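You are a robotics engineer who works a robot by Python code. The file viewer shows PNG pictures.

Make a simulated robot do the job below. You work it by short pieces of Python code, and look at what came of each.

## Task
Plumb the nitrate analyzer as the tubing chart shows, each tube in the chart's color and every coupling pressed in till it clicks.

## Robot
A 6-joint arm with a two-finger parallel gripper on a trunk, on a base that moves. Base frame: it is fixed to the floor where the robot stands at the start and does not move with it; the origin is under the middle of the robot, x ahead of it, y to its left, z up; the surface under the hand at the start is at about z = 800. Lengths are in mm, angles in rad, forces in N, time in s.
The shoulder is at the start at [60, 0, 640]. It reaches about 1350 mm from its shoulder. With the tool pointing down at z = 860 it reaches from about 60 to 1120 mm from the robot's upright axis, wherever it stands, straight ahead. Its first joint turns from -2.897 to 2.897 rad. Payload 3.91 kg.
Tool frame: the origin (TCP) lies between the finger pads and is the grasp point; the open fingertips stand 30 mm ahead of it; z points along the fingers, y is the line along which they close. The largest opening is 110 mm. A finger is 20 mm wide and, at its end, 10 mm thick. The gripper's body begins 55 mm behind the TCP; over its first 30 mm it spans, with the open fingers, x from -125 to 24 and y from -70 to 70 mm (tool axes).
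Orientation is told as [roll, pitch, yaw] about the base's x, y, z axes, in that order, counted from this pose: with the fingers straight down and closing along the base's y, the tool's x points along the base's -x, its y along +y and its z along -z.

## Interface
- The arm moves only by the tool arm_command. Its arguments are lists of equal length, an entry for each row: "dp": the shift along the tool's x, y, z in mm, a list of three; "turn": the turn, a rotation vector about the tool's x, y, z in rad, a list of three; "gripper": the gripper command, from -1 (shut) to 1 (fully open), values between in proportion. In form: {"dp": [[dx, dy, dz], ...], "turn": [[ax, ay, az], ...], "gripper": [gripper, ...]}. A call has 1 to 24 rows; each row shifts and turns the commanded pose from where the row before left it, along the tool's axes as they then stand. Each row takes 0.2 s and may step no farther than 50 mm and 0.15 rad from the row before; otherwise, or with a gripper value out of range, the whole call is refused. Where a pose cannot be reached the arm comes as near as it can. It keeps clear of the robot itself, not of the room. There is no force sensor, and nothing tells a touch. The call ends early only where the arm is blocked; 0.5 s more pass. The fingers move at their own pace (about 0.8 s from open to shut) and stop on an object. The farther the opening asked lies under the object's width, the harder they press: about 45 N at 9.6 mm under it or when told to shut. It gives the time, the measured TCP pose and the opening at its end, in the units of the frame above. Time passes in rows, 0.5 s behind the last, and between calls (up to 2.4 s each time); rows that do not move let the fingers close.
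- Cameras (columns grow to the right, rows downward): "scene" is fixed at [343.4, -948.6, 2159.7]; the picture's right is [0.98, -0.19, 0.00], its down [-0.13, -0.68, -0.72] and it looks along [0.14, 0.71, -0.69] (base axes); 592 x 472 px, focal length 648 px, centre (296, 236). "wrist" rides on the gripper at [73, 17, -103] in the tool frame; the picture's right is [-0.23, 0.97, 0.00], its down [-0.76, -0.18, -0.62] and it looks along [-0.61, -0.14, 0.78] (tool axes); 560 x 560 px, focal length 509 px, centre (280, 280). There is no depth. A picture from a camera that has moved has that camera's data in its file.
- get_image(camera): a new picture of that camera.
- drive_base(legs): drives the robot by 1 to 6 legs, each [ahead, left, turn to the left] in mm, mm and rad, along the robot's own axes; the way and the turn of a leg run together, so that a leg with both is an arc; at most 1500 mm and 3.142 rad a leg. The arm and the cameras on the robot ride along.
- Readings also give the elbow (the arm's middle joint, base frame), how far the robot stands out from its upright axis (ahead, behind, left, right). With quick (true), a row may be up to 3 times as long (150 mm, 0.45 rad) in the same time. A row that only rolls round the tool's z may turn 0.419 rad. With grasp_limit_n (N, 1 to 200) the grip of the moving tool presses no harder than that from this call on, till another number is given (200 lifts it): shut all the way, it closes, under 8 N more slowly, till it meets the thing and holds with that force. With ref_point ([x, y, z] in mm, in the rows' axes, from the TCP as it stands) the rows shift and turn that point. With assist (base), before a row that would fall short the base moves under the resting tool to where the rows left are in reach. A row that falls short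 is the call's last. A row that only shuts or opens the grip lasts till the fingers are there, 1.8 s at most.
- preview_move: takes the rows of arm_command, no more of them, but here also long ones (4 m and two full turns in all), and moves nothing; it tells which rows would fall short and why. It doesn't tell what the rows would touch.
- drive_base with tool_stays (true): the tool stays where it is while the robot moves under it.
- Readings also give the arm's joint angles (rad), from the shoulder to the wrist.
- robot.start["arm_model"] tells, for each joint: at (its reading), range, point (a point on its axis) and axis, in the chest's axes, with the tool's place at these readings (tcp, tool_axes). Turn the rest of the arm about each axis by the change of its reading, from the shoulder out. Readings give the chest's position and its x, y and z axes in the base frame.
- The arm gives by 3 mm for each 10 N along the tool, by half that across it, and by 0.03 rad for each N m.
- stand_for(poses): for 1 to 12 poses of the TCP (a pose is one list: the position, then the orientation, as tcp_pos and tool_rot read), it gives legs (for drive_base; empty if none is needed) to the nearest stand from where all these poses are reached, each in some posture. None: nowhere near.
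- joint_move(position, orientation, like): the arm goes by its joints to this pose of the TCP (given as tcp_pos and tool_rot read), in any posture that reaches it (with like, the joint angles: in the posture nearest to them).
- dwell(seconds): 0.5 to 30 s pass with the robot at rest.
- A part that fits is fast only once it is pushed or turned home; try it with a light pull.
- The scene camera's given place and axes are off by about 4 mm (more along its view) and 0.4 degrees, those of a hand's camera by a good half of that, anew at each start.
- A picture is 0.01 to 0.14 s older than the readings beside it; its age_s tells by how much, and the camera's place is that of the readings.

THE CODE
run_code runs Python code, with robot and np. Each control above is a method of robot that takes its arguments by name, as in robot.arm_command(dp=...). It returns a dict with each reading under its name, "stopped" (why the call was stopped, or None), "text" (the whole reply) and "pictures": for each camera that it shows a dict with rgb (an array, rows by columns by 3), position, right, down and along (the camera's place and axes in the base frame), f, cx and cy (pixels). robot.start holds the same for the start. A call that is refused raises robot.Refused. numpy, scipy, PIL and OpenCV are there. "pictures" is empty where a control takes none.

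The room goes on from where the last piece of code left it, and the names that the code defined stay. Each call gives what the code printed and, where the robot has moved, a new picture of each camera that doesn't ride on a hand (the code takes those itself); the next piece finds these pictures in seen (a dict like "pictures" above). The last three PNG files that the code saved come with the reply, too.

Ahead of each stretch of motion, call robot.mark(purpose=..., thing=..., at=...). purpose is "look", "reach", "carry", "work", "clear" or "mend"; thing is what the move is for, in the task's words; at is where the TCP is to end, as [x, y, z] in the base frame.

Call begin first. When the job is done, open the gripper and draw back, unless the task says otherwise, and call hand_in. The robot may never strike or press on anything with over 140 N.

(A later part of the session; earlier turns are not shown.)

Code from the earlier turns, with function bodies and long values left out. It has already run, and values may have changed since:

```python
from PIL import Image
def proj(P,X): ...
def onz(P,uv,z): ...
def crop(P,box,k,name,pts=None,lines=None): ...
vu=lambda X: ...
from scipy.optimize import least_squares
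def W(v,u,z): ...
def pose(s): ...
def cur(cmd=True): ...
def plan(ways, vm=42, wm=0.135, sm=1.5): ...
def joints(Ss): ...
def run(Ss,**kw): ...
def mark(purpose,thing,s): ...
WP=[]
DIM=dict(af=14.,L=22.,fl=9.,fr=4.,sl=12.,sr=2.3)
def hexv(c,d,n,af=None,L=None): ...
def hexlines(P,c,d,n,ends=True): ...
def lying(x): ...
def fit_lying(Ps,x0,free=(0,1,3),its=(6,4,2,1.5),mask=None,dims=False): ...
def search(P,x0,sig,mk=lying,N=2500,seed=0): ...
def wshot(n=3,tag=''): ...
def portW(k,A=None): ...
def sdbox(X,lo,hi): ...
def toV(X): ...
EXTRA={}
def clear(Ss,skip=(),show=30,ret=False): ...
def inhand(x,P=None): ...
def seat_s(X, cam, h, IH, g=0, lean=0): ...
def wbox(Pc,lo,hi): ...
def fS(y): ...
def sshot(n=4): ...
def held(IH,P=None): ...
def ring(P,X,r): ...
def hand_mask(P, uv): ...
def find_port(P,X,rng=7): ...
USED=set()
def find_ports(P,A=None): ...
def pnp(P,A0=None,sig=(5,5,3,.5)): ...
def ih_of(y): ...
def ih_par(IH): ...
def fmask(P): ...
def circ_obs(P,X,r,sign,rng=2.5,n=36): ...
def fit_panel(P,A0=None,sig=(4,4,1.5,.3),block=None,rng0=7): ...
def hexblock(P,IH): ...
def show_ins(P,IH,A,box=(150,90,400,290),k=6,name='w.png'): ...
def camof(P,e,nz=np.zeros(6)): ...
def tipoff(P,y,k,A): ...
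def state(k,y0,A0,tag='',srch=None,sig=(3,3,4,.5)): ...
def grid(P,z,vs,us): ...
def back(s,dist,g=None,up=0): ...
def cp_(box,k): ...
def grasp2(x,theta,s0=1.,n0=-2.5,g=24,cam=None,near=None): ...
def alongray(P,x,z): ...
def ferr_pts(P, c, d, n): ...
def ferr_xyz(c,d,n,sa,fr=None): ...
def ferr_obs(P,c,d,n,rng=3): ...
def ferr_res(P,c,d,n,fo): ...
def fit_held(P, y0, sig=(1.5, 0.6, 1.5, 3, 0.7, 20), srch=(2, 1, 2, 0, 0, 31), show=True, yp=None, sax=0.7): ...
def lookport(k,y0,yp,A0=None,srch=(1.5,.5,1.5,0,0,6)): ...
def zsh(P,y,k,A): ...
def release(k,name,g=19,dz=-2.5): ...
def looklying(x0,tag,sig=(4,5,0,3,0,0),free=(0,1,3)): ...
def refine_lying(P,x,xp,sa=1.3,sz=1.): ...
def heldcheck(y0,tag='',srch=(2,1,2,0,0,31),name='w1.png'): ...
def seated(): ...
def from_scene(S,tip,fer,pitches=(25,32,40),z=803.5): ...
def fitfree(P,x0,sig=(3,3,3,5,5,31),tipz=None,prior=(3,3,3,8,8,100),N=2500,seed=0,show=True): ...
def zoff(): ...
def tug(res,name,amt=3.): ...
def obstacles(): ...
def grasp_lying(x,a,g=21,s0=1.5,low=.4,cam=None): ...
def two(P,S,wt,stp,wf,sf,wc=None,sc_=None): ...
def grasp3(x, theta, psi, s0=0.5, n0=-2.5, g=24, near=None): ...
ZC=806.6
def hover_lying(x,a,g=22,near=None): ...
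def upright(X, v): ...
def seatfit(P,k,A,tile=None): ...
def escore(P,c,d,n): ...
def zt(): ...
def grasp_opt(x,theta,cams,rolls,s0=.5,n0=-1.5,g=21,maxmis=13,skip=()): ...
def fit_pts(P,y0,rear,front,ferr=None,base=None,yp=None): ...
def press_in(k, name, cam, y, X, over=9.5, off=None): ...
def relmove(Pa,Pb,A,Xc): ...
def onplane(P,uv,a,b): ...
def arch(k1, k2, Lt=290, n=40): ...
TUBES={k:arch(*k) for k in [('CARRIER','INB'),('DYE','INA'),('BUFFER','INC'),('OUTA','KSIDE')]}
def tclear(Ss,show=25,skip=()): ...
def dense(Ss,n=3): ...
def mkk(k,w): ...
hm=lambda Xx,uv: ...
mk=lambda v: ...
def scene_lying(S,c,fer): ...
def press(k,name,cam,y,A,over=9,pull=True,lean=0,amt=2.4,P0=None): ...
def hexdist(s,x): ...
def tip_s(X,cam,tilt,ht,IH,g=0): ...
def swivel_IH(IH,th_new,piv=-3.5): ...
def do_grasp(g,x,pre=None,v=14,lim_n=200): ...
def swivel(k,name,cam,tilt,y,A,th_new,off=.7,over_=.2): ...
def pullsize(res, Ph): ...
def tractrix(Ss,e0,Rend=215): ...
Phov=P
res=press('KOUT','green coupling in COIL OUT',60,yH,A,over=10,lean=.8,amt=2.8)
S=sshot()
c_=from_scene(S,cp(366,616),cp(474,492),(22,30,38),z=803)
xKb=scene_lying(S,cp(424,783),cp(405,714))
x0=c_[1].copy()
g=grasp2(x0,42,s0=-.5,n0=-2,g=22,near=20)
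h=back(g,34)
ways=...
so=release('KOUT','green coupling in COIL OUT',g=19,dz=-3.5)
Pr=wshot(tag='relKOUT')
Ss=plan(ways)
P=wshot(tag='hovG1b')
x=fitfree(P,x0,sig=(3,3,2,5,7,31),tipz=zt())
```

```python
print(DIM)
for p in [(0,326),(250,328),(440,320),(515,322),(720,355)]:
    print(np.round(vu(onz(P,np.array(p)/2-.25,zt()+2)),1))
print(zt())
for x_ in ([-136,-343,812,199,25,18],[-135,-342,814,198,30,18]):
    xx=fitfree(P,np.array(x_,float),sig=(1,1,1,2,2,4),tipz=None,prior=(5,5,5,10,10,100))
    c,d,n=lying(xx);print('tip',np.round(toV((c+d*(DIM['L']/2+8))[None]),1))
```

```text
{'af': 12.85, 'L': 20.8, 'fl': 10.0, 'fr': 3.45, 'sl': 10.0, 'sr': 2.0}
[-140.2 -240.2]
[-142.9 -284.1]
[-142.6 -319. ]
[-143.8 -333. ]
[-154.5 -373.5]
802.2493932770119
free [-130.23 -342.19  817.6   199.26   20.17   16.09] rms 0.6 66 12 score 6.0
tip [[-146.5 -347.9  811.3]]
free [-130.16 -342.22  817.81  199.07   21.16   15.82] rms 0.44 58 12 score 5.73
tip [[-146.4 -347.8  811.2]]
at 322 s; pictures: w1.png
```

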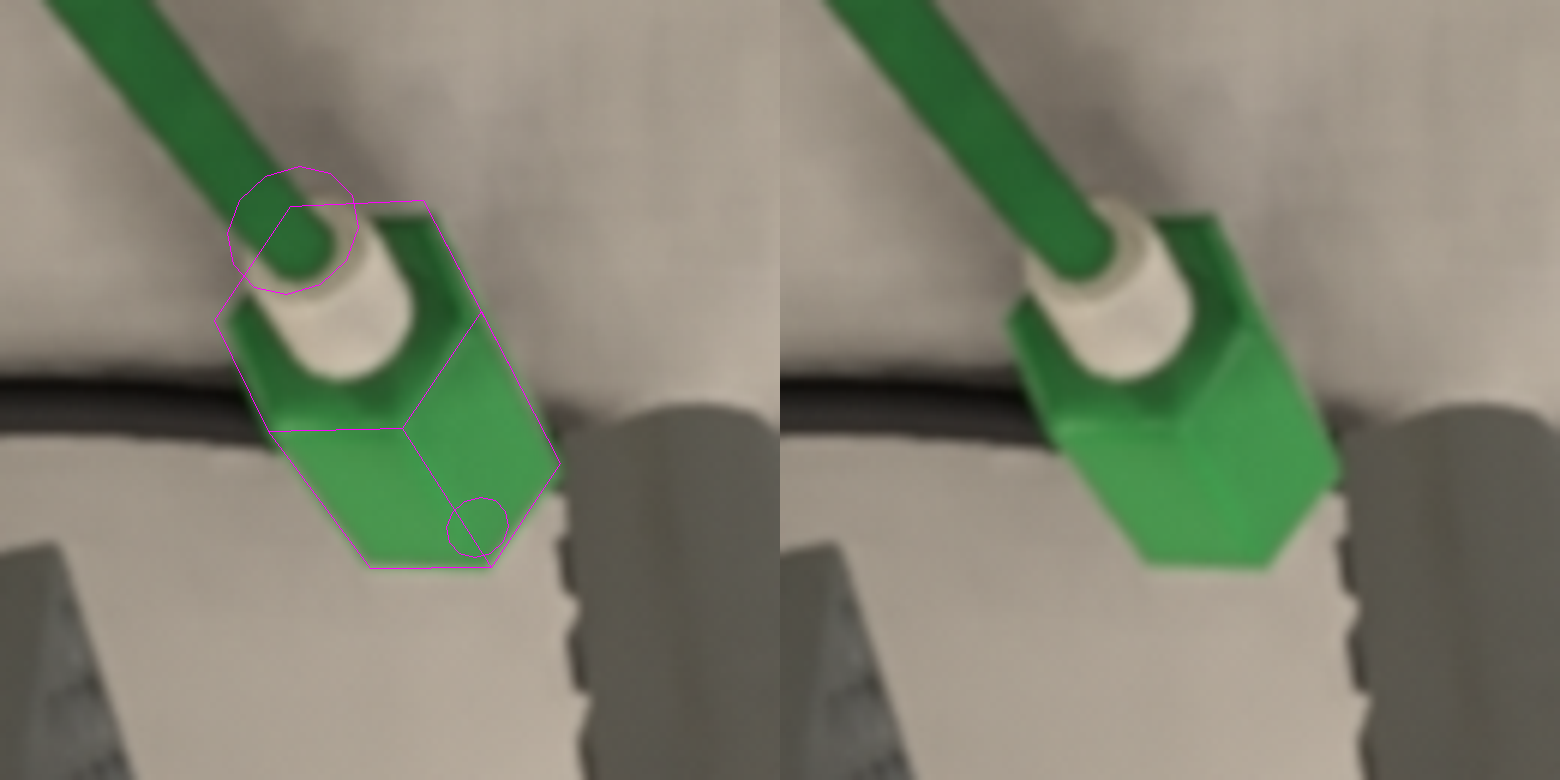

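```python
c=proj(P,W(*xx[:3])).astype(int);box=(c[0]-65,c[1]-65,c[0]+65,c[1]+65);cq=cp_(box,6)
rear=np.array([cq(437,212),cq(474,318),cq(400,424),cq(274,430),cq(226,318)]);front=np.array([cq(560,470),cq(490,568),cq(365,564)])
fe=cq(301,249);ba=cq(353,318)
cs=cp_((280,290),12)
def fit_free_pts(P,x0,rear,front,fe,ba,S=None,sc=None,sf=None,zp=None):
    x0=np.array(x0,float);F,B=hexv(*lying(x0))
    ir=[np.argmin(np.linalg.norm(proj(P,B)-q,axis=1)) for q in rear];if_=[np.argmin(np.linalg.norm(proj(P,F)-q,axis=1)) for q in front]
    def f(v):
        c,d,n=lying(v);F,B=hexv(c,d,n);r_=[(proj(P,B[ir])-rear).ravel(),(proj(P,F[if_])-front).ravel(),proj(P,c-d*(DIM['L']/2+DIM['fl']))-fe,proj(P,c-d*DIM['L']/2)-ba]
        r_=list(np.concatenate(r_)/.6)
        if S is not None: r_+=list((proj(S,c)-sc)/.6)+list((proj(S,c-d*(DIM['L']/2+5.5))-sf)/.6)
        if zp is not None: r_+=[(v[2]-zp[0])/zp[1]]
        return np.array(r_)
    s=least_squares(f,x0);c,d,n=lying(s.x);print(np.round(s.x,2),'rms',round(np.sqrt(np.mean(s.fun**2)),2),'tip',np.round(toV((c+d*20.4)[None]),1),'low corner',round(hexv(c,d,n)[0][:,2].min(),1));return s.x
xa=fit_free_pts(P,x,rear,front,fe,ba)
xb=fit_free_pts(P,x,rear,front,fe,ba,S,cs(423,555),cs(469,497))
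for z_ in (810,812,814,816): fit_free_pts(P,x,rear,front,fe,ba,zp=(z_,.05))
crop(P,box,6,'w1.png',lines=hexlines(P,*lying(xb)))
```

```text
[-135.37 -343.04  812.38  199.22   20.81   18.57] rms 1.14 tip [[-153.4 -349.3  805.1]] low corner 801.9
[-134.41 -342.92  813.39  199.14   21.1    18.55] rms 1.08 tip [[-152.4 -349.2  806.1]] low corner 802.9
[-137.61 -343.3   810.    199.42   20.17   18.63] rms 1.18 tip [[-155.7 -349.7  803. ]] low corner 799.6
[-135.72 -343.08  812.    199.25   20.71   18.58] rms 1.12 tip [[-153.7 -349.4  804.8]] low corner 801.5
[-133.84 -342.86  814.    199.08   21.24   18.52] rms 1.15 tip [[-151.8 -349.1  806.6]] low corner 803.5
[-131.96 -342.64  815.99  198.91   21.77   18.47] rms 1.28 tip [[-149.9 -348.8  808.4]] low corner 805.4
at 322 s; pictures: w1.png
```

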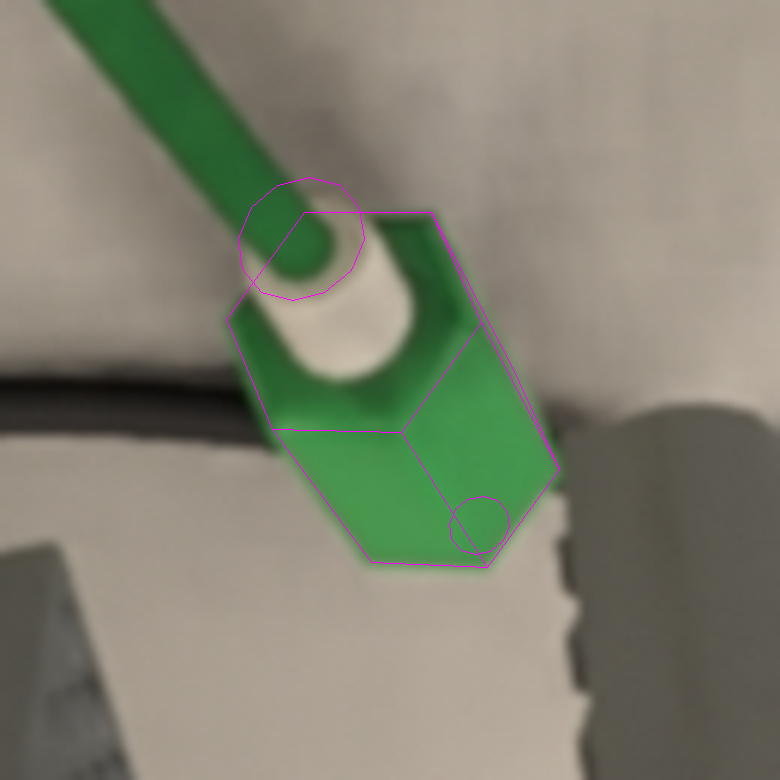

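```python
x=xb.copy()
g=grasp2(x,40,s0=-.7,n0=-2,g=21,near=20);print(g);clear(g[None],skip=())
mark('reach','free green coupling',g)
y0=do_grasp(g,x)
P,y=heldcheck(y0,'heldG1b',name='h.png')
```

```text
[-133.11 -342.47  811.78   19.14   28.9     0.     21.  ]
clear: [(5.9, 'fing', 'table', 0), (16.6, 'fing', 'Kb', 0), (19.6, 'cam', 'analyzer', 0), (21.5, 'palm', 'analyzer', 0)]
t 323.9 rows 6 meas [-136.49 -342.    811.56   18.85   28.99    0.05] err [-3.38  0.48 -0.22 -0.29  0.09  0.05] width 11.8 q [-0.18  0.13  1.9  -0.18  1.58  2.81]
expected [-1.98 -0.   29.25 40.    0.   18.55]
held [-1.06 -1.03 29.87 39.38  0.71 35.52] rms 0.52 36 18
at 324 s; pictures: scene, h.png
```

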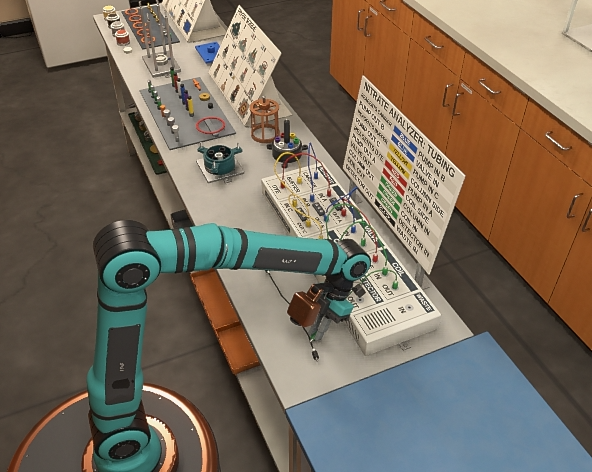

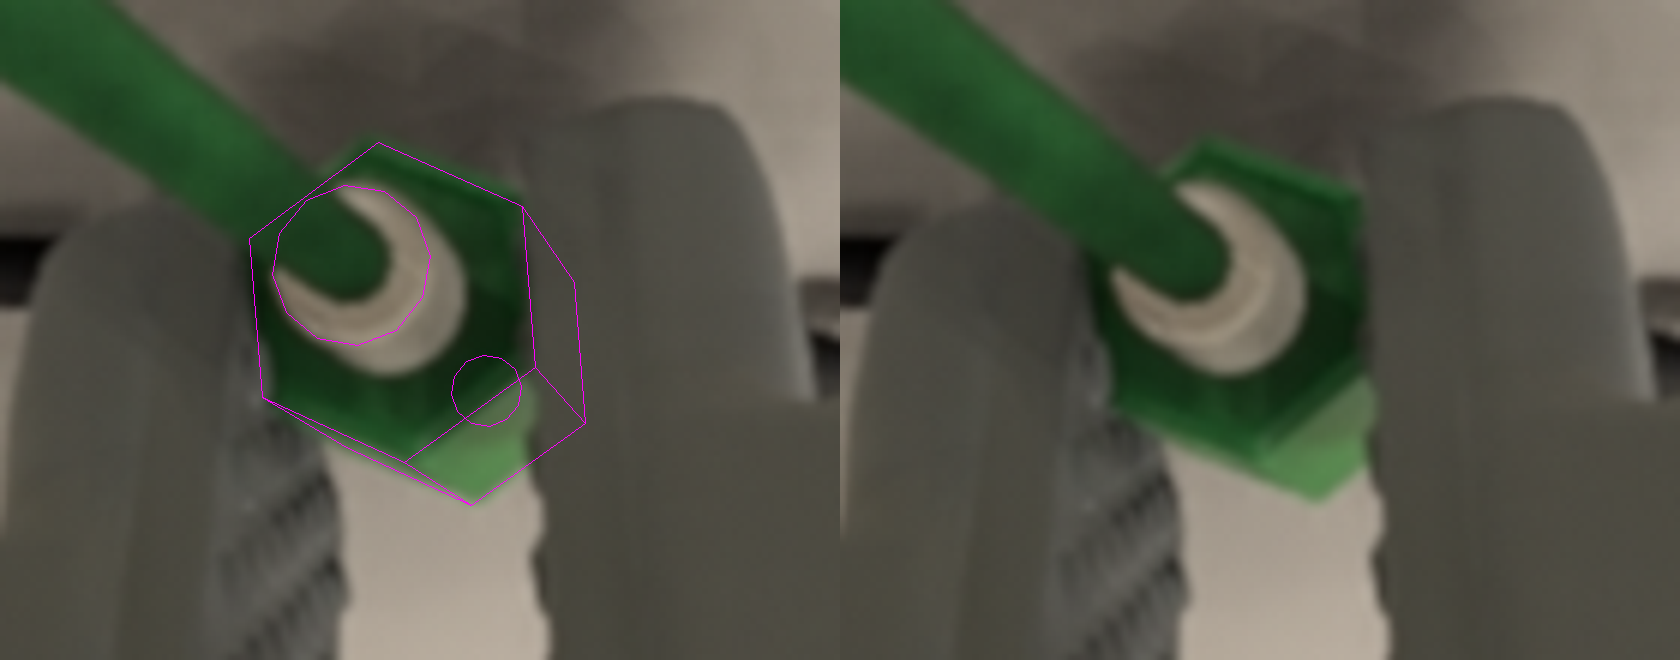

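```python
y2=fit_held(P,np.r_[y[:5],30],srch=None,yp=np.r_[y[:5],30])
yH=y2.copy()
for cam in (15,22,30,38):
    s_=seat_s(portW('DIN'),cam,0,ih_of(yH),lean=.8);print(cam,np.round(s_,1));clear(s_[None]);tclear(s_[None],show=40);print(np.round(joints([s_]),2))
```

```text
held [-1.03 -1.02 29.85 39.41  0.77 36.1 ] rms 0.5 34 18
15 [   9.  -254.4  871.9   15.   -38.6    0.     0. ]
clear: [(4.7, 'fing', 'analyzer', 0)]
tubes: []
[[-0.2  -0.06  2.05  0.36  0.53  2.6 ]]
22 [   9.  -254.2  871.9   22.   -38.6    0.     0. ]
clear: [(4.7, 'fing', 'analyzer', 0)]
tubes: []
[[-0.17 -0.05  2.04  0.5   0.59  2.36]]
30 [   9.1 -254.1  871.9   30.   -38.6    0.     0. ]
clear: [(4.7, 'fing', 'analyzer', 0)]
tubes: []
[[-0.13 -0.03  2.02  0.61  0.67  2.13]]
38 [   9.1 -253.9  871.9   38.   -38.6    0.     0. ]
clear: [(4.7, 'fing', 'analyzer', 0)]
tubes: []
[[-0.11 -0.01  2.    0.69  0.77  1.95]]
at 324 s; pictures: none, as the robot has not moved
```

```python
cam=28
hv=seat_s(portW('DIN'),cam,17,ih_of(yH),lean=.8)
ways=[[-126,-338,848,20,20,0,0],[-72,-298,902,24,-12,0,0],np.r_[hv+[-8,-4,8,0,3,0,0],30],np.r_[hv,14]]
Ss=plan(ways);clear(dense(Ss));tclear(dense(Ss));Q=joints(Ss);print(Q.min(0),Q.max(0))
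tips=np.array([toV((pose(s)[0]+pose(s)[1]@(ih_of(yH)[0]+ih_of(yH)[1]*20.4))[None])[0] for s in Ss]);print(np.round(tips))
mark('carry','green coupling to DETECTOR IN',hv)
run(Ss)
P,y,A=lookport('DIN',yH,yH,srch=(.6,.5,.6,0,0,3))
```

```text
clear: [(9.3, 'fing', 'table', 0), (19.2, 'fing', 'Kb', 0), (21.7, 'fing', 'analyzer', 32), (24.4, 'palm', 'analyzer', 0), (24.7, 'cam', 'analyzer', 0)]
tubes: []
[-0.18 -0.07  1.88 -0.17  0.68  2.21] [-0.14  0.12  2.    0.57  1.56  2.8 ]
[[-150. -347.  814.]
 [-142. -342.  835.]
 [-130. -334.  848.]
 [-115. -324.  859.]
 [-100. -314.  870.]
 [ -84. -304.  880.]
 [ -62. -291.  882.]
 [ -36. -277.  879.]
 [ -12. -264.  876.]
 [   4. -256.  871.]
 [   8. -254.  868.]]
t 326.8 rows 11 meas [   5.21 -254.93  887.7    28.03  -38.73   -0.09] err [-3.86 -0.82 -1.22  0.03 -0.12 -0.09] width 11.8 q [-0.14 -0.06  2.    0.57  0.67  2.21]
held [-0.67 -1.08 29.65 39.76 -0.17 35.87] rms 0.53 31 16
panel [  6.9    1.28 863.42  -0.16] holes ['DOUT'] rings {'DIN': (4, 11.06), 'DOUT': (36, 11.04)}
tip, shoulder [-2.66  0.09  4.96] [-2.47  0.16 14.96]
at 327 s; pictures: scene, w.png, w1.png
```

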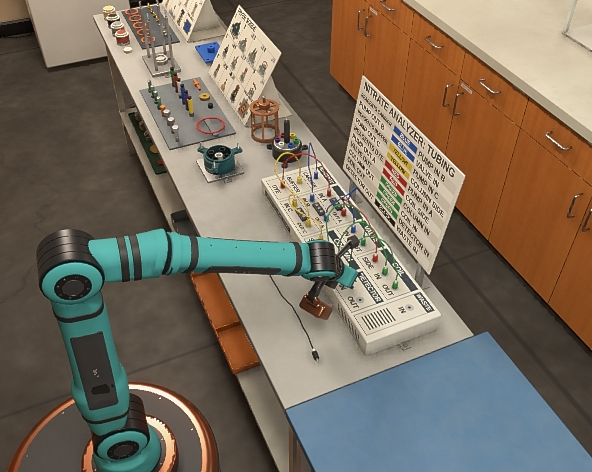

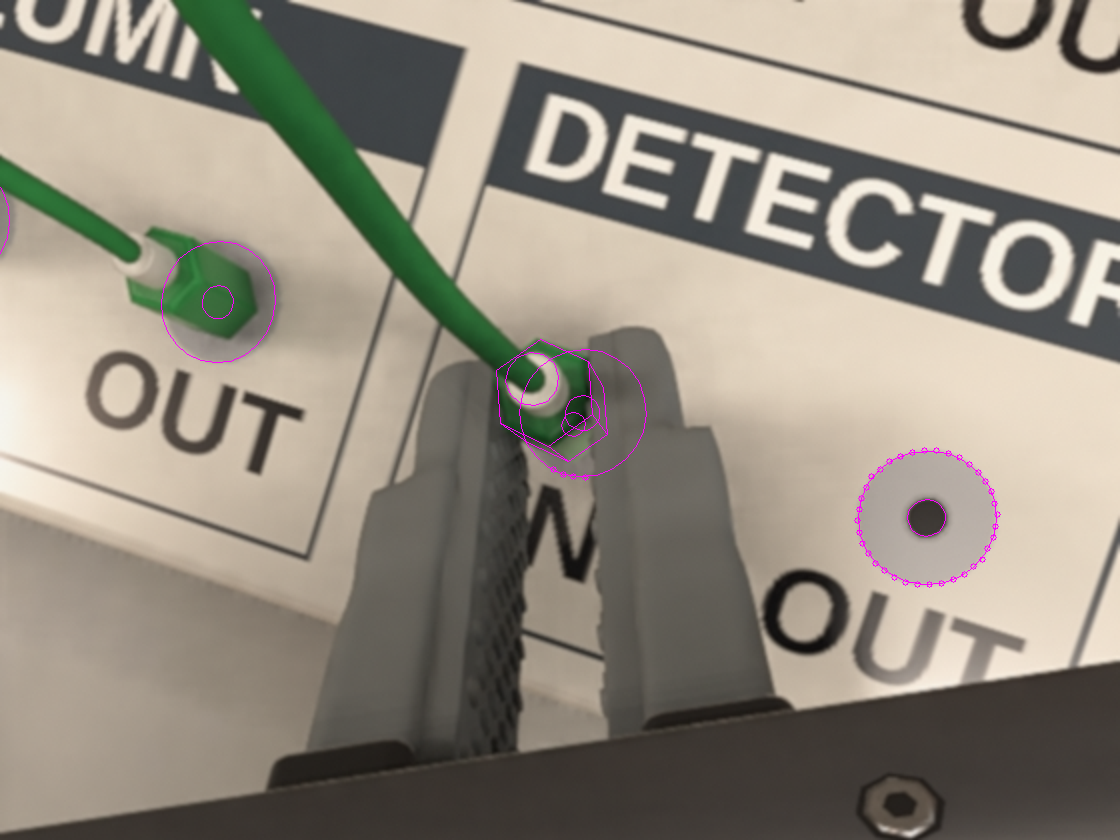

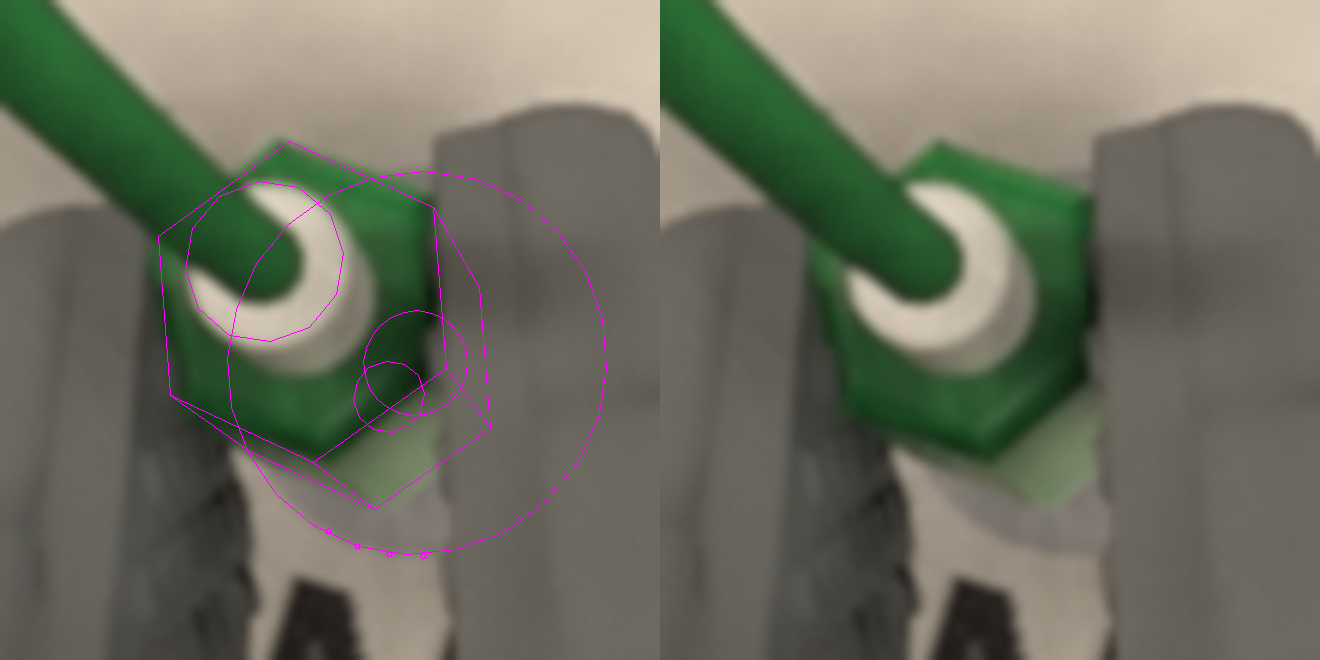

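```python
c=proj(P,held(ih_of(y),P)[0]).astype(int);box=(c[0]-55,c[1]-55,c[0]+55,c[1]+55);cq=cp_(box,6)
yp_=np.r_[y[:5],30]
y3=fit_pts(P,yp_,np.array([cq(278,139),cq(436,199),cq(328,463),cq(181,412)]),np.array([cq(388,509)]),cq(269,264),cq(299,299),yp=yp_)
y4=fit_held(P,y3,srch=None,yp=y3)
for y_ in (y,y3,y4): print(np.round(y_,2),*tipoff(P,y_,'DIN',A))
show_ins(P,ih_of(y4),A,box=box,k=6,name='w1.png')
```

```text
[-0.34 -0.84 28.91 39.51 -0.22 31.47] [ 0.48  1.04 -1.39 -0.33  0.24 -0.06 -0.19 -1.22 -0.04 -0.11 -0.32 -0.15  1.3   0.92 -0.78 -0.22]
held [-0.05 -0.9  28.53 39.44 -0.2  32.48] rms 0.48 36 17
[-0.67 -1.08 29.65 39.76 -0.17 35.87] [-2.66  0.09  4.96] [-2.47  0.16 14.96]
[-0.34 -0.84 28.91 39.51 -0.22 31.47] [-2.65 -0.16  5.74] [-2.49 -0.12 15.74]
[-0.05 -0.9  28.53 39.44 -0.2  32.48] [-2.66 -0.11  6.22] [-2.52 -0.07 16.22]
at 327 s; pictures: w1.png
```

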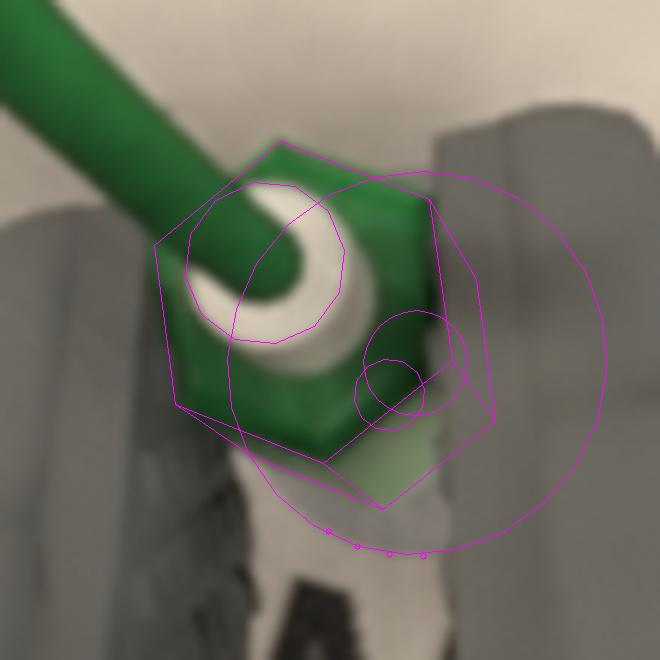

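```python
Phov=P;yH=y3.copy()
res=press('DIN','green coupling in DETECTOR IN',cam,yH,A,over=10,lean=.8,amt=3.0)
if 'P2' in res: print(pullsize(res,Phov))
print(np.round(cur(),2))
```

```text
t 328.2 rows 6 meas [   8.12 -255.32  868.7    27.9   -39.94    0.18] err [-3.43 -1.33  5.69 -0.1  -1.22  0.18] width 11.8 q [-0.14 -0.04  2.04  0.63  0.63  2.15]
held [-0.19 -0.84 28.47 40.02  0.07 31.96] rms 0.42 37 17
panel [  6.66   1.24 858.02  -0.2 ] holes ['DOUT'] rings {'DOUT': (36, 11.02)}
PRESSED give by reading 6.3, by picture 5.4; shoulder -4.2 by picture [  0.01  -0.24 -14.33] [ 0.2  -0.12 -4.33]
t 329.0 rows 3 meas [   8.32 -255.14  868.74   27.88  -38.85    0.22] err [-3.22 -1.15 -3.11 -0.12 -0.13  0.22] width 11.8 q [-0.14 -0.04  2.03  0.6   0.65  2.18]
PULLED: hand held down by 3.2, moved [ 0.07  0.03  0.06 -0.39  0.94 -0.05]
[ 0.44  0.17 -2.24  0.3   0.13 -0.04]
[  11.55 -253.99  871.85   28.    -38.71    0.      0.  ]
at 329 s; pictures: scene, w.png
```

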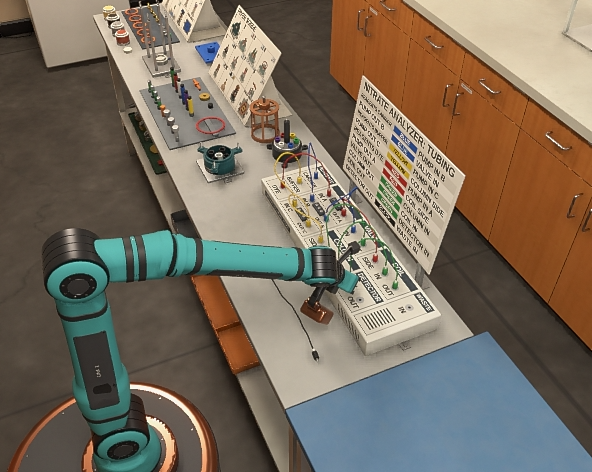

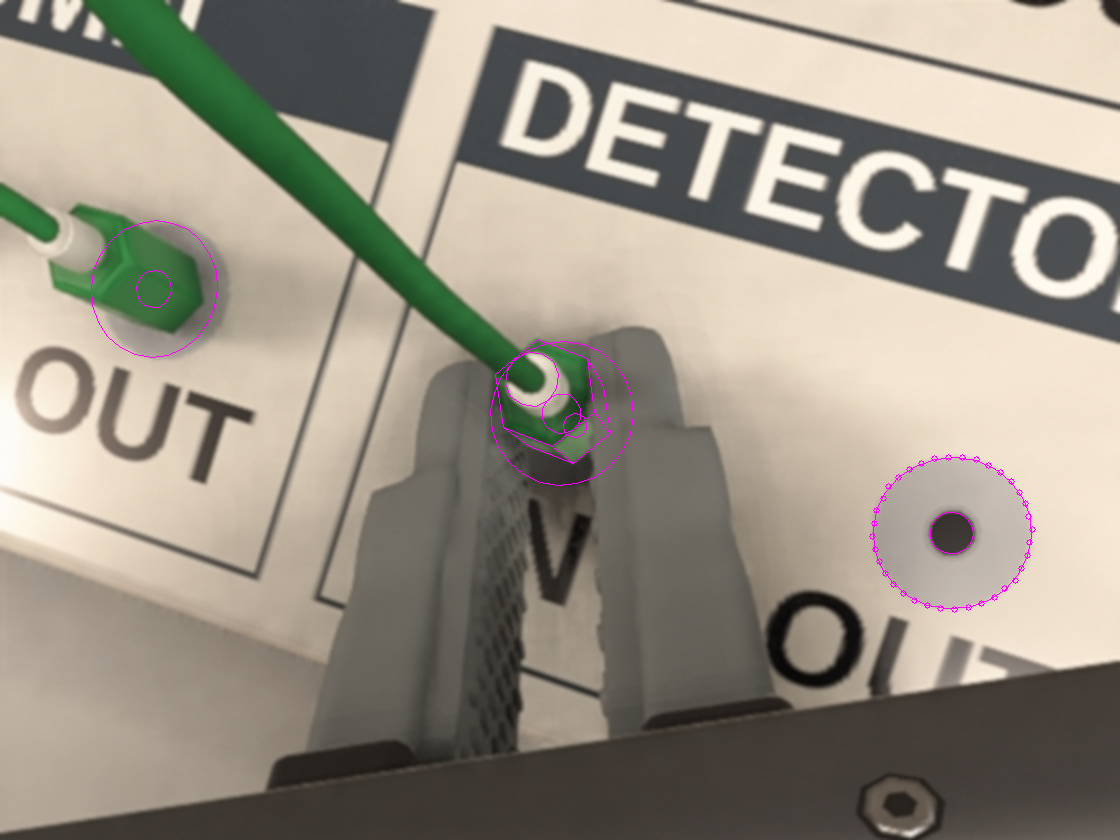

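```python
USED.add('DIN');seated();TUBES[('KOUT','DIN')]=arch('KOUT','DIN')
S=sshot();crop(S,(280,300,350,380),12,'s.png')
for p in [(287,408),(473,337),(380,372),(240,300)]: print(p,np.round(vu(onz(S,np.array(p,float),801))))
print(obstacles().keys());print({k:np.round(v).tolist() for k,v in obstacles().items() if k not in EXTRA})
for a in (42,45,48,52,56):
    g=grasp_lying(xKb,a,g=22,s0=-1);print(a,np.round(g,1));clear(g[None],skip=(('fing','Kb'),))
```

```text
(287, 408) [-282. -500.]
(473, 337) [ 245. -506.]
(380, 372) [ -30. -501.]
(240, 300) [-264. -139.]
dict_keys(['table', 'analyzer', 'chart', 'distr', 'post', 'housing', 'stud', 'arm2', 'plate', 'blk0', 'blk1', 'blk2', 'CARRIER', 'INB', 'INA', 'DYE', 'BUFFER', 'INC', 'OUTA', 'KSIDE', 'OUTB', 'VIN', 'Kb', 'Ka', 'OUTC', 'CSIDE', 'VOUT', 'CIN', 'KIN', 'COUT', 'KOUT', 'DIN'])
{'table': [[-284.0, -1200.0, 700.0], [255.0, 1500.0, 801.0]], 'analyzer': [[-39.0, -443.0, 800.0], [174.0, 261.0, 861.0]], 'chart': [[205, -335, 800], [300, 190, 1280]], 'distr': [[68, 372, 800], [172, 476, 868]], 'post': [[106, 410, 800], [136, 440, 945]], 'housing': [[-168, 368, 800], [-35, 520, 862]], 'stud': [[-158, 381, 800], [-148, 392, 882]], 'arm2': [[-180, 485, 840], [-150, 515, 882]], 'plate': [[-182, 381, 800], [-52, 512, 808]], 'blk0': [[-4.0, 24.0, 861.0], [16.0, 78.0, 869.0]], 'blk1': [[54.0, 24.0, 861.0], [74.0, 78.0, 869.0]], 'blk2': [[112.0, 24.0, 861.0], [132.0, 78.0, 869.0]]}
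42 [-157.5 -392.   806.9   77.1   42.     0.    22. ]
clear: [(-0.8, 'fing', 'table', 0)]
45 [-157.5 -392.   807.3   77.1   45.     0.    22. ]
clear: [(-0.8, 'fing', 'table', 0)]
48 [-157.5 -392.   807.6   77.1   48.     0.    22. ]
clear: [(-0.8, 'fing', 'table', 0), (27.5, 'cam', 'table', 0)]
52 [-157.5 -392.   808.    77.1   52.     0.    22. ]
clear: [(-0.9, 'fing', 'table', 0), (17.4, 'cam', 'table', 0)]
56 [-157.5 -392.   808.4   77.1   56.     0.    22. ]
clear: [(-0.9, 'fing', 'table', 0), (5.5, 'cam', 'table', 0)]
at 329 s; pictures: s.png
```

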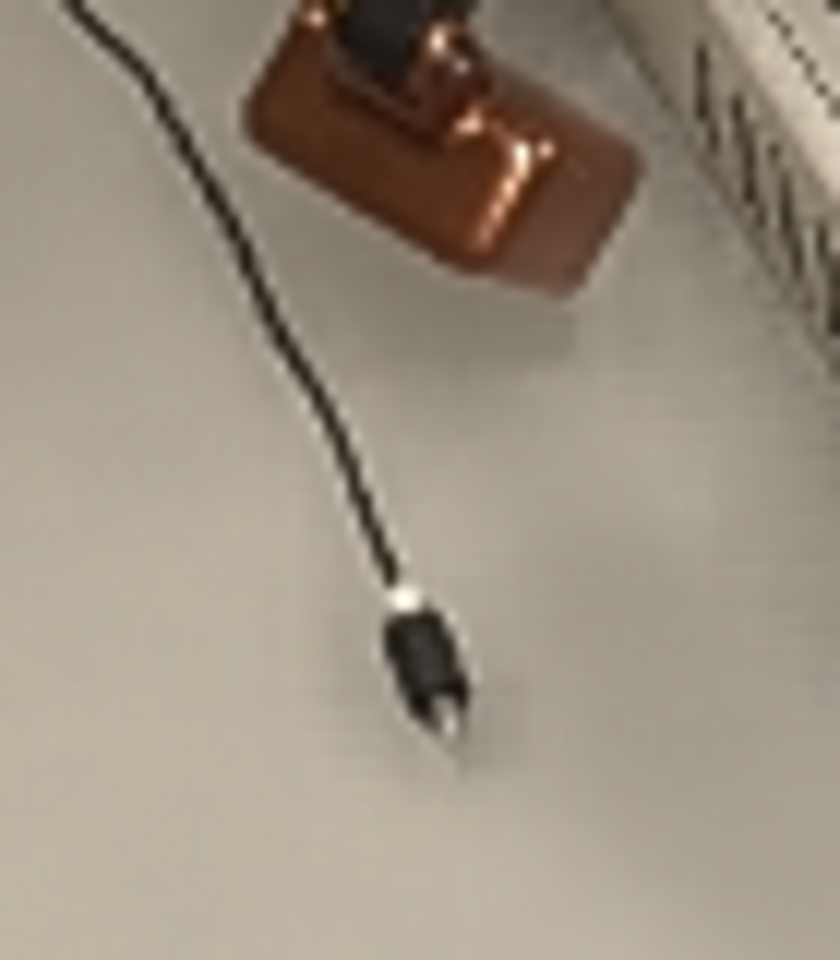

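```python
cp=cp_((280,300),12)
xKb=scene_lying(S,cp(428,667),cp(405,598));print('Kb',xKb)
Ph=[p for p in WP if p.get('tag')=='hovG1b'][-1]
xk,s_=search(Ph,np.r_[-160,-394,ZC,257,0,0],(4,5,0,5,0,0),N=1500);xk,e,n=fit_lying([Ph],xk,free=(0,1,3),its=(2.5,2,1.5),mask=lambda X,uv:hand_mask(Ph,uv));print(xk,e,n)
crop(Ph,(340,130,480,230),6,'w1.png',lines=hexlines(Ph,*lying(xk)))
for th in (36,40,45):
  for cam in (70,80,90):
    s_=seat_s(portW('WASTE'),cam,0,ih_of([0,-.5,30.5,th,0,30]),lean=.8);s2=s_.copy();s2[4]-=1.3
    print(th,cam,clear(s2[None],ret=True,show=40)[:4],np.round(joints([s_])[0],2));tclear(s_[None],show=40)
```

```text
Kb [-157.35 -394.23  806.6   259.61    0.      0.  ]
[-157.37 -393.76  806.6   257.07    0.      0.  ] 0.4000369452753891 55
36 70 [(4.9, 'fing', 'analyzer', 0)] [0.09 0.32 1.56 0.64 1.3  1.41]
tubes: []
36 80 [(4.9, 'fing', 'analyzer', 0)] [0.09 0.36 1.51 0.62 1.41 1.29]
tubes: []
36 90 [(4.9, 'fing', 'analyzer', 0)] [0.08 0.4  1.45 0.58 1.52 1.16]
tubes: []
40 70 [(4.3, 'fing', 'analyzer', 0)] [0.11 0.32 1.58 0.71 1.31 1.37]
tubes: []
40 80 [(4.3, 'fing', 'analyzer', 0)] [0.11 0.37 1.51 0.68 1.43 1.25]
tubes: []
40 90 [(4.3, 'fing', 'analyzer', 0)] [0.1  0.41 1.45 0.64 1.54 1.14]
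tubes: []
45 70 [(3.6, 'fing', 'analyzer', 0), (36.3, 'copper', 'table', 0)] [0.13 0.33 1.59 0.8  1.33 1.32]
tubes: []
45 80 [(3.6, 'fing', 'analyzer', 0), (36.3, 'copper', 'table', 0)] [0.13 0.38 1.52 0.76 1.45 1.22]
tubes: []
45 90 [(3.6, 'fing', 'analyzer', 0), (36.3, 'copper', 'table', 0)] [0.12 0.42 1.45 0.72 1.58 1.12]
tubes: []
at 329 s; pictures: w1.png
```

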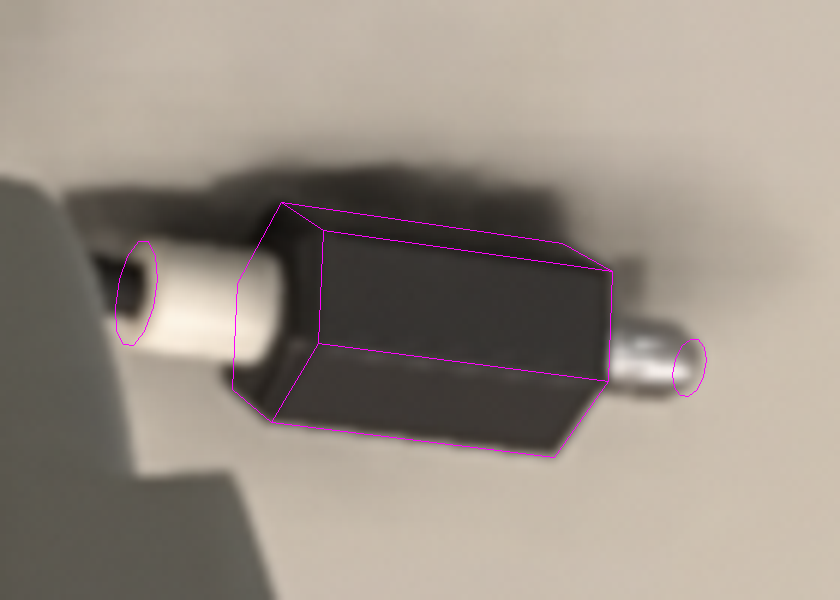

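```python
xK=np.r_[.5*(xk[:2]+xKb[:2]),ZC,258,0,0]
g=grasp_lying(xK,50,g=22,s0=-1);h=g+[0,5,26,0,0,0,0];print(g,h)
so=cur();so[2]-=3.0;so[6]=19
ways=[np.r_[back(so,22),14],np.r_[back(so,50,22,6),30],[-95,-335,915,50,-2,0,22],[-150,-380,865,74,42,0,22],np.r_[h,24]]
Ss=plan([np.r_[so,5]]+ways);clear(dense(Ss));tclear(dense(Ss),show=60);Q=joints(Ss);print(Q.min(0),Q.max(0),len(Ss))
```

```text
[-157.15 -393.02  807.82   78.     50.      0.     22.  ] [-157.15 -388.02  833.82   78.     50.      0.     22.  ]
clear: [(-4.1, 'fing', 'DIN', 3), (3.5, 'fing', 'analyzer', 2), (12.7, 'fing', 'Kb', 56), (25.2, 'fing', 'table', 56)]
tubes: [(4.7, 'fing', 'KOUT', 3), (32.7, 'palm', 'KOUT', 0), (36.8, 'cam', 'KOUT', 2), (52.9, 'fing', 'KIN', 5)]
[-0.35 -0.09  1.85 -0.82  0.65  2.11] [-0.09  0.01  2.11  0.6   1.47  2.22] 19
at 329 s; pictures: none, as the robot has not moved
```

```python
A_DIN=res['A1'].copy()
so=release('DIN','green coupling in DETECTOR IN',g=19,dz=-3.0)
Pr=wshot(tag='relDIN')
mark('reach','black coupling',h)
run(plan(ways))
P,x=looklying(xK,'hovKb',sig=(2,2,0,3,0,0))
x=refine_lying(P,x,xK,sa=1.2,sz=1.2)
c=proj(P,W(*x[:3])).astype(int);box=(c[0]-65,c[1]-65,c[0]+65,c[1]+65)
a=crop(P,box,6,'w1.png',lines=hexlines(P,*lying(x)));b=crop(P,box,6,'w1.png');Image.fromarray(np.hstack([a,b])).save('w1.png')
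a_=crop(Pr,(150,80,410,300),3,'r.png')
```

```text
t 329.7 rows 2 meas [   9.45 -254.55  869.38   27.94  -38.67    0.09] err [-2.09 -0.56  0.53 -0.06  0.04  0.09] width 18.8 q [-0.14 -0.04  2.03  0.6   0.65  2.18]
t 333.7 rows 18 meas [-161.12 -387.09  833.31   77.98   49.73   -0.07] err [-3.97  0.93 -0.51 -0.02 -0.27 -0.07] width 21.9 q [-0.35  0.01  2.11 -0.82  1.45  2.19]
lying [-155.55 -394.82  806.6   260.21    0.      0.  ] 0.47 86 from [-157.36 -394.    806.6   258.  ]
refined [-155.23 -393.58  806.95  260.43]
at 334 s; pictures: scene, w.png, w1.png, r.png
```

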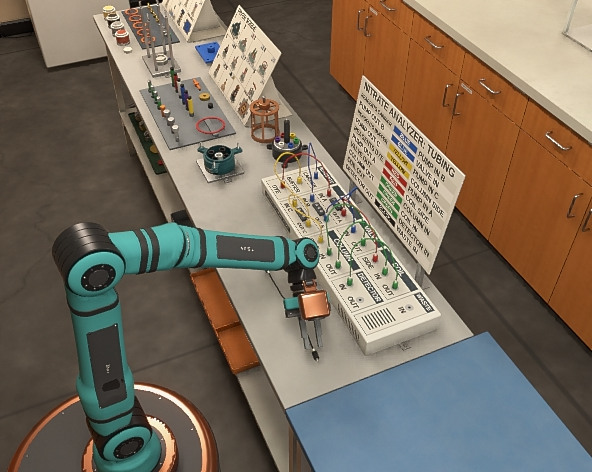

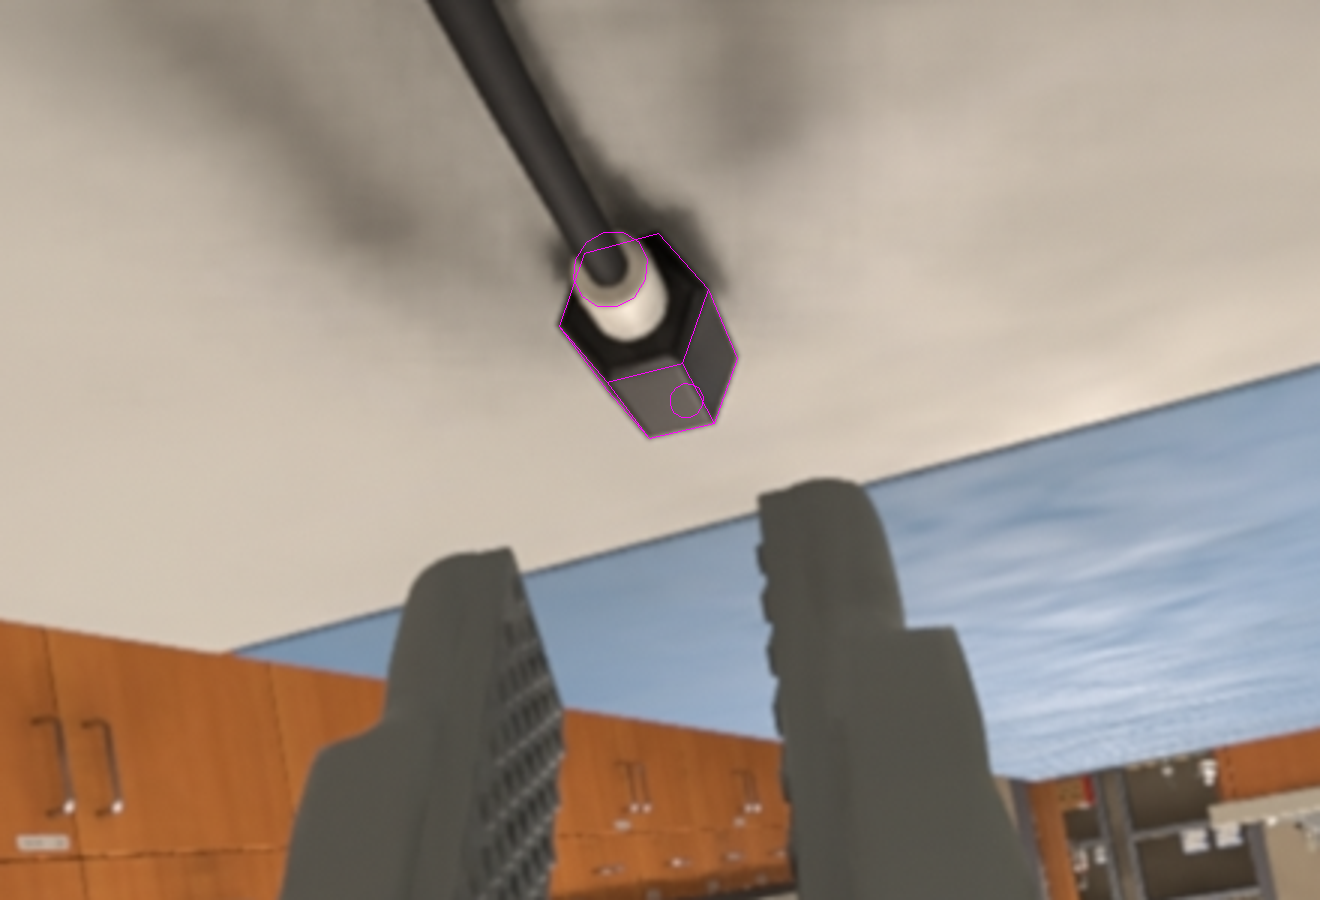

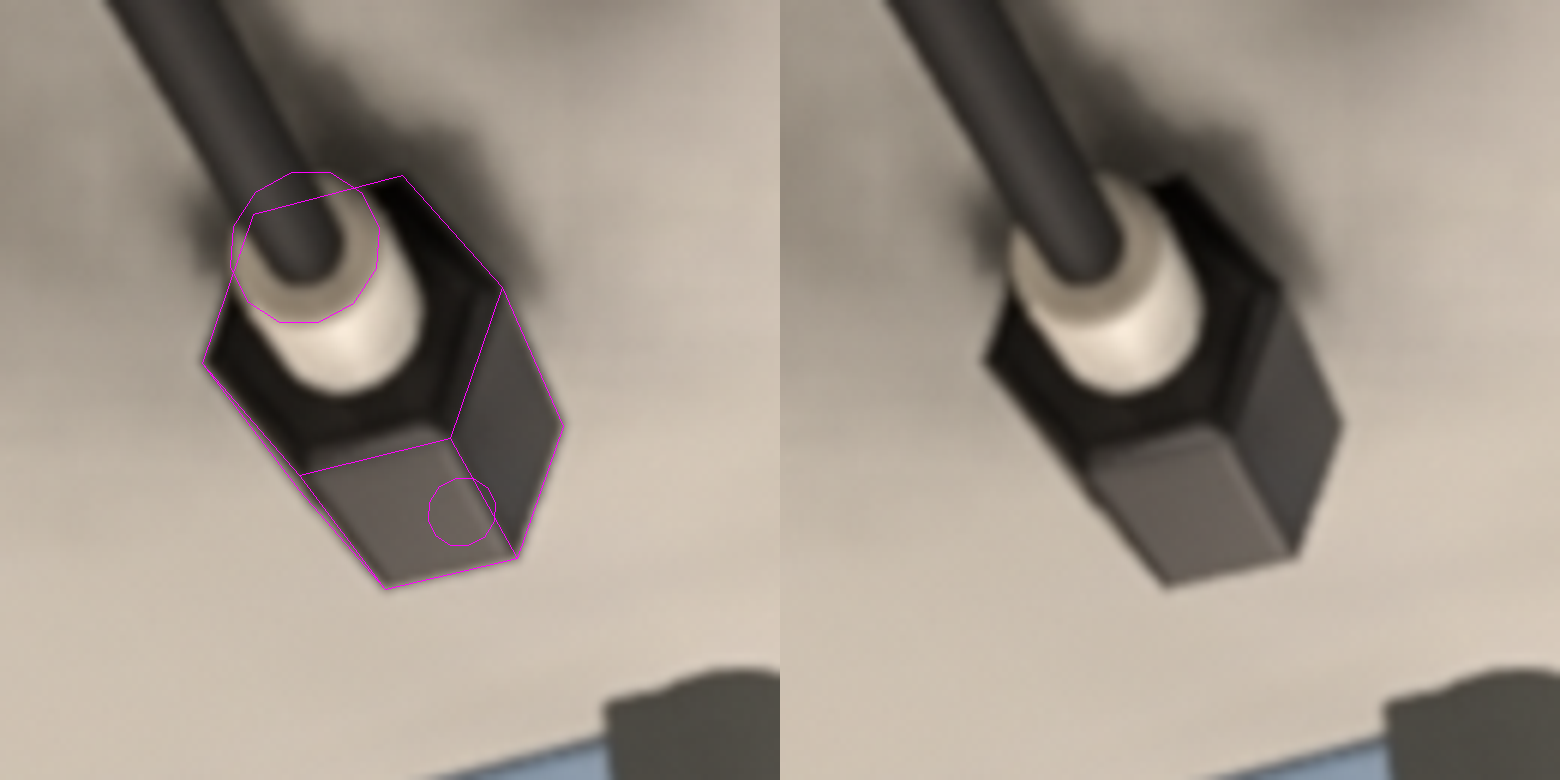

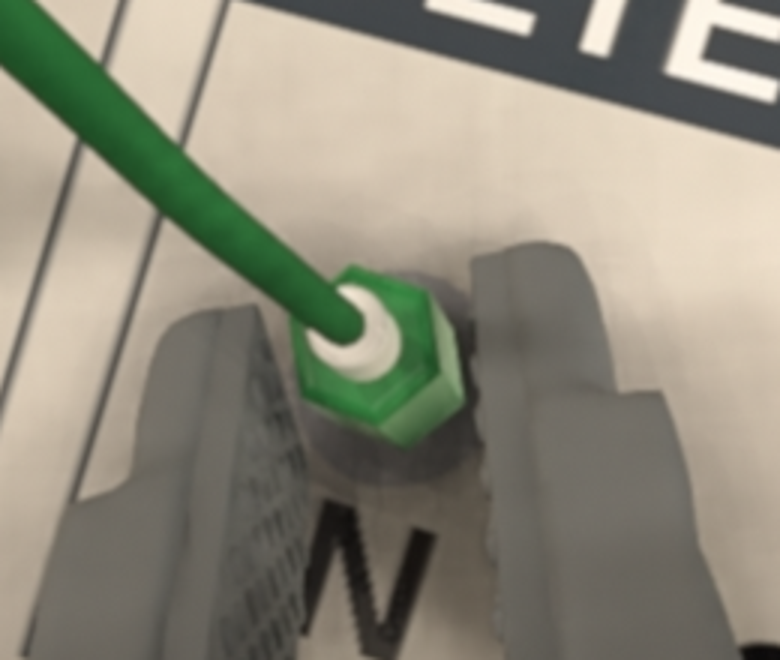

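```python
x[2]=min(x[2],806.8)
g=grasp_lying(x,50,g=22,s0=-.7);print(g)
mark('reach','black coupling',g)
y0=do_grasp(g,x)
P,y=heldcheck(y0,'heldKb',name='h.png')
```

```text
[-155.12 -392.89  808.02   80.43   50.      0.     22.  ]
t 335.6 rows 6 meas [-158.   -393.07  807.88   80.12   49.9     0.15] err [-2.88 -0.18 -0.15 -0.31 -0.1   0.15] width 13.4 q [-0.34  0.02  2.15 -0.84  1.39  2.2 ]
expected [ 0.49 -0.   31.32 40.    0.    0.  ]
held [-0.07 -0.87 30.57 40.13 -0.19  1.42] rms 0.32 48 18
at 336 s; pictures: scene, h.png
```

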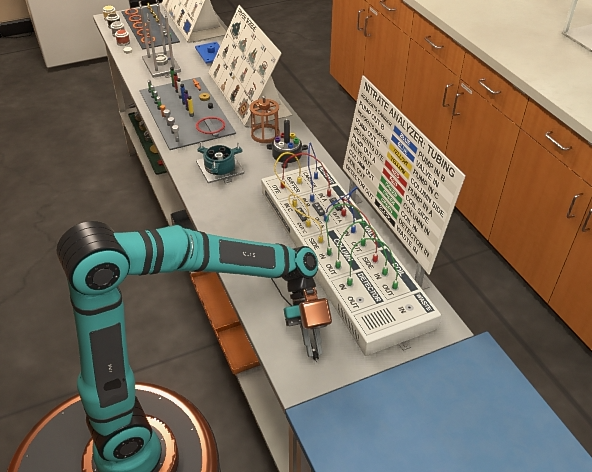

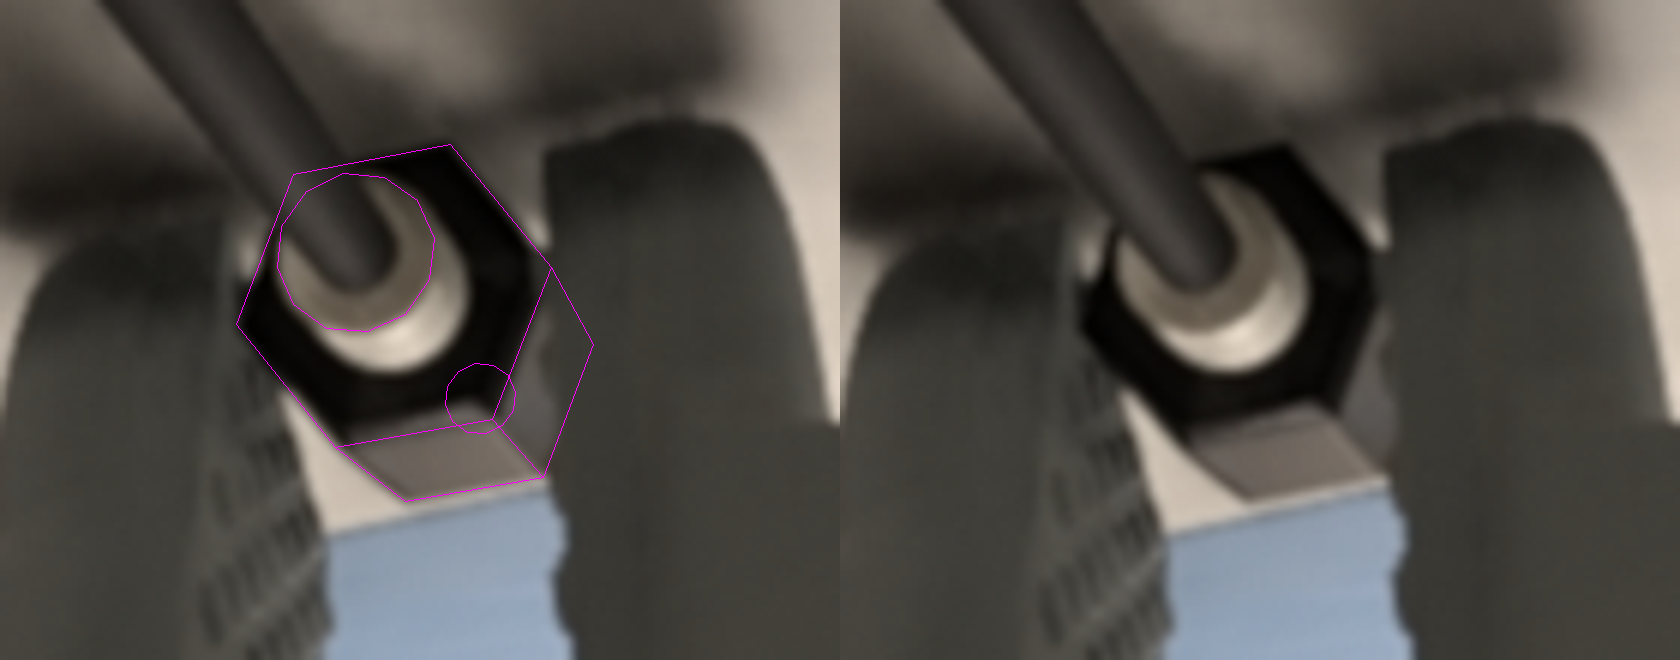

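```python
yH=y.copy();cam=76
hv=seat_s(portW('WASTE'),cam,17,ih_of(yH),lean=.8)
w1=[[-156,-410,850,80,46,0,0],[-163,-530,980,80,30,0,0],[-165,-595,1085,80,14,0,0]]
w2=[[-40,-525,1055,78,-10,0,0],[75,-425,950,77,-32,0,0],np.r_[hv+[-4,-5,10,0,2,0,0],30],np.r_[hv,14]]
Ss=plan(w1+w2);clear(dense(Ss),skip=(('fing','Kb'),));tclear(dense(Ss),show=60);Q=joints(Ss);print(Q.min(0),Q.max(0),len(Ss))
tractrix(Ss,(-155,-58))
```

```text
clear: [(2.9, 'fing', 'table', 0), (21.6, 'fing', 'analyzer', 65), (27.0, 'cam', 'table', 0)]
tubes: []
[-0.33 -0.1   1.4  -0.83  1.36  1.28] [0.24 0.34 2.13 0.69 1.64 2.18] 22
free end [[-155.0, -75.0], [-155.0, -131.0], [-157.0, -237.0], [-160.0, -369.0], [-160.0, -443.0], [-160.0, -443.0], [-160.0, -443.0], [-143.0, -442.0]] -> [-134. -440.] distance 251
at 336 s; pictures: none, as the robot has not moved
```

```python
mark('carry','black coupling to WASTE IN',hv)
run(plan(w1))
S=sshot();crop(S,(250,250,420,420),6,'s.png')
```

```text
t 339.0 rows 11 meas [-167.29 -594.99 1081.76   80.01   13.75   -0.22] err [-2.29  0.01 -3.24  0.01 -0.25 -0.22] width 13.4 q [ 0.25 -0.04  1.55 -0.23  1.55  1.26]
at 340 s; pictures: scene, s.png
```

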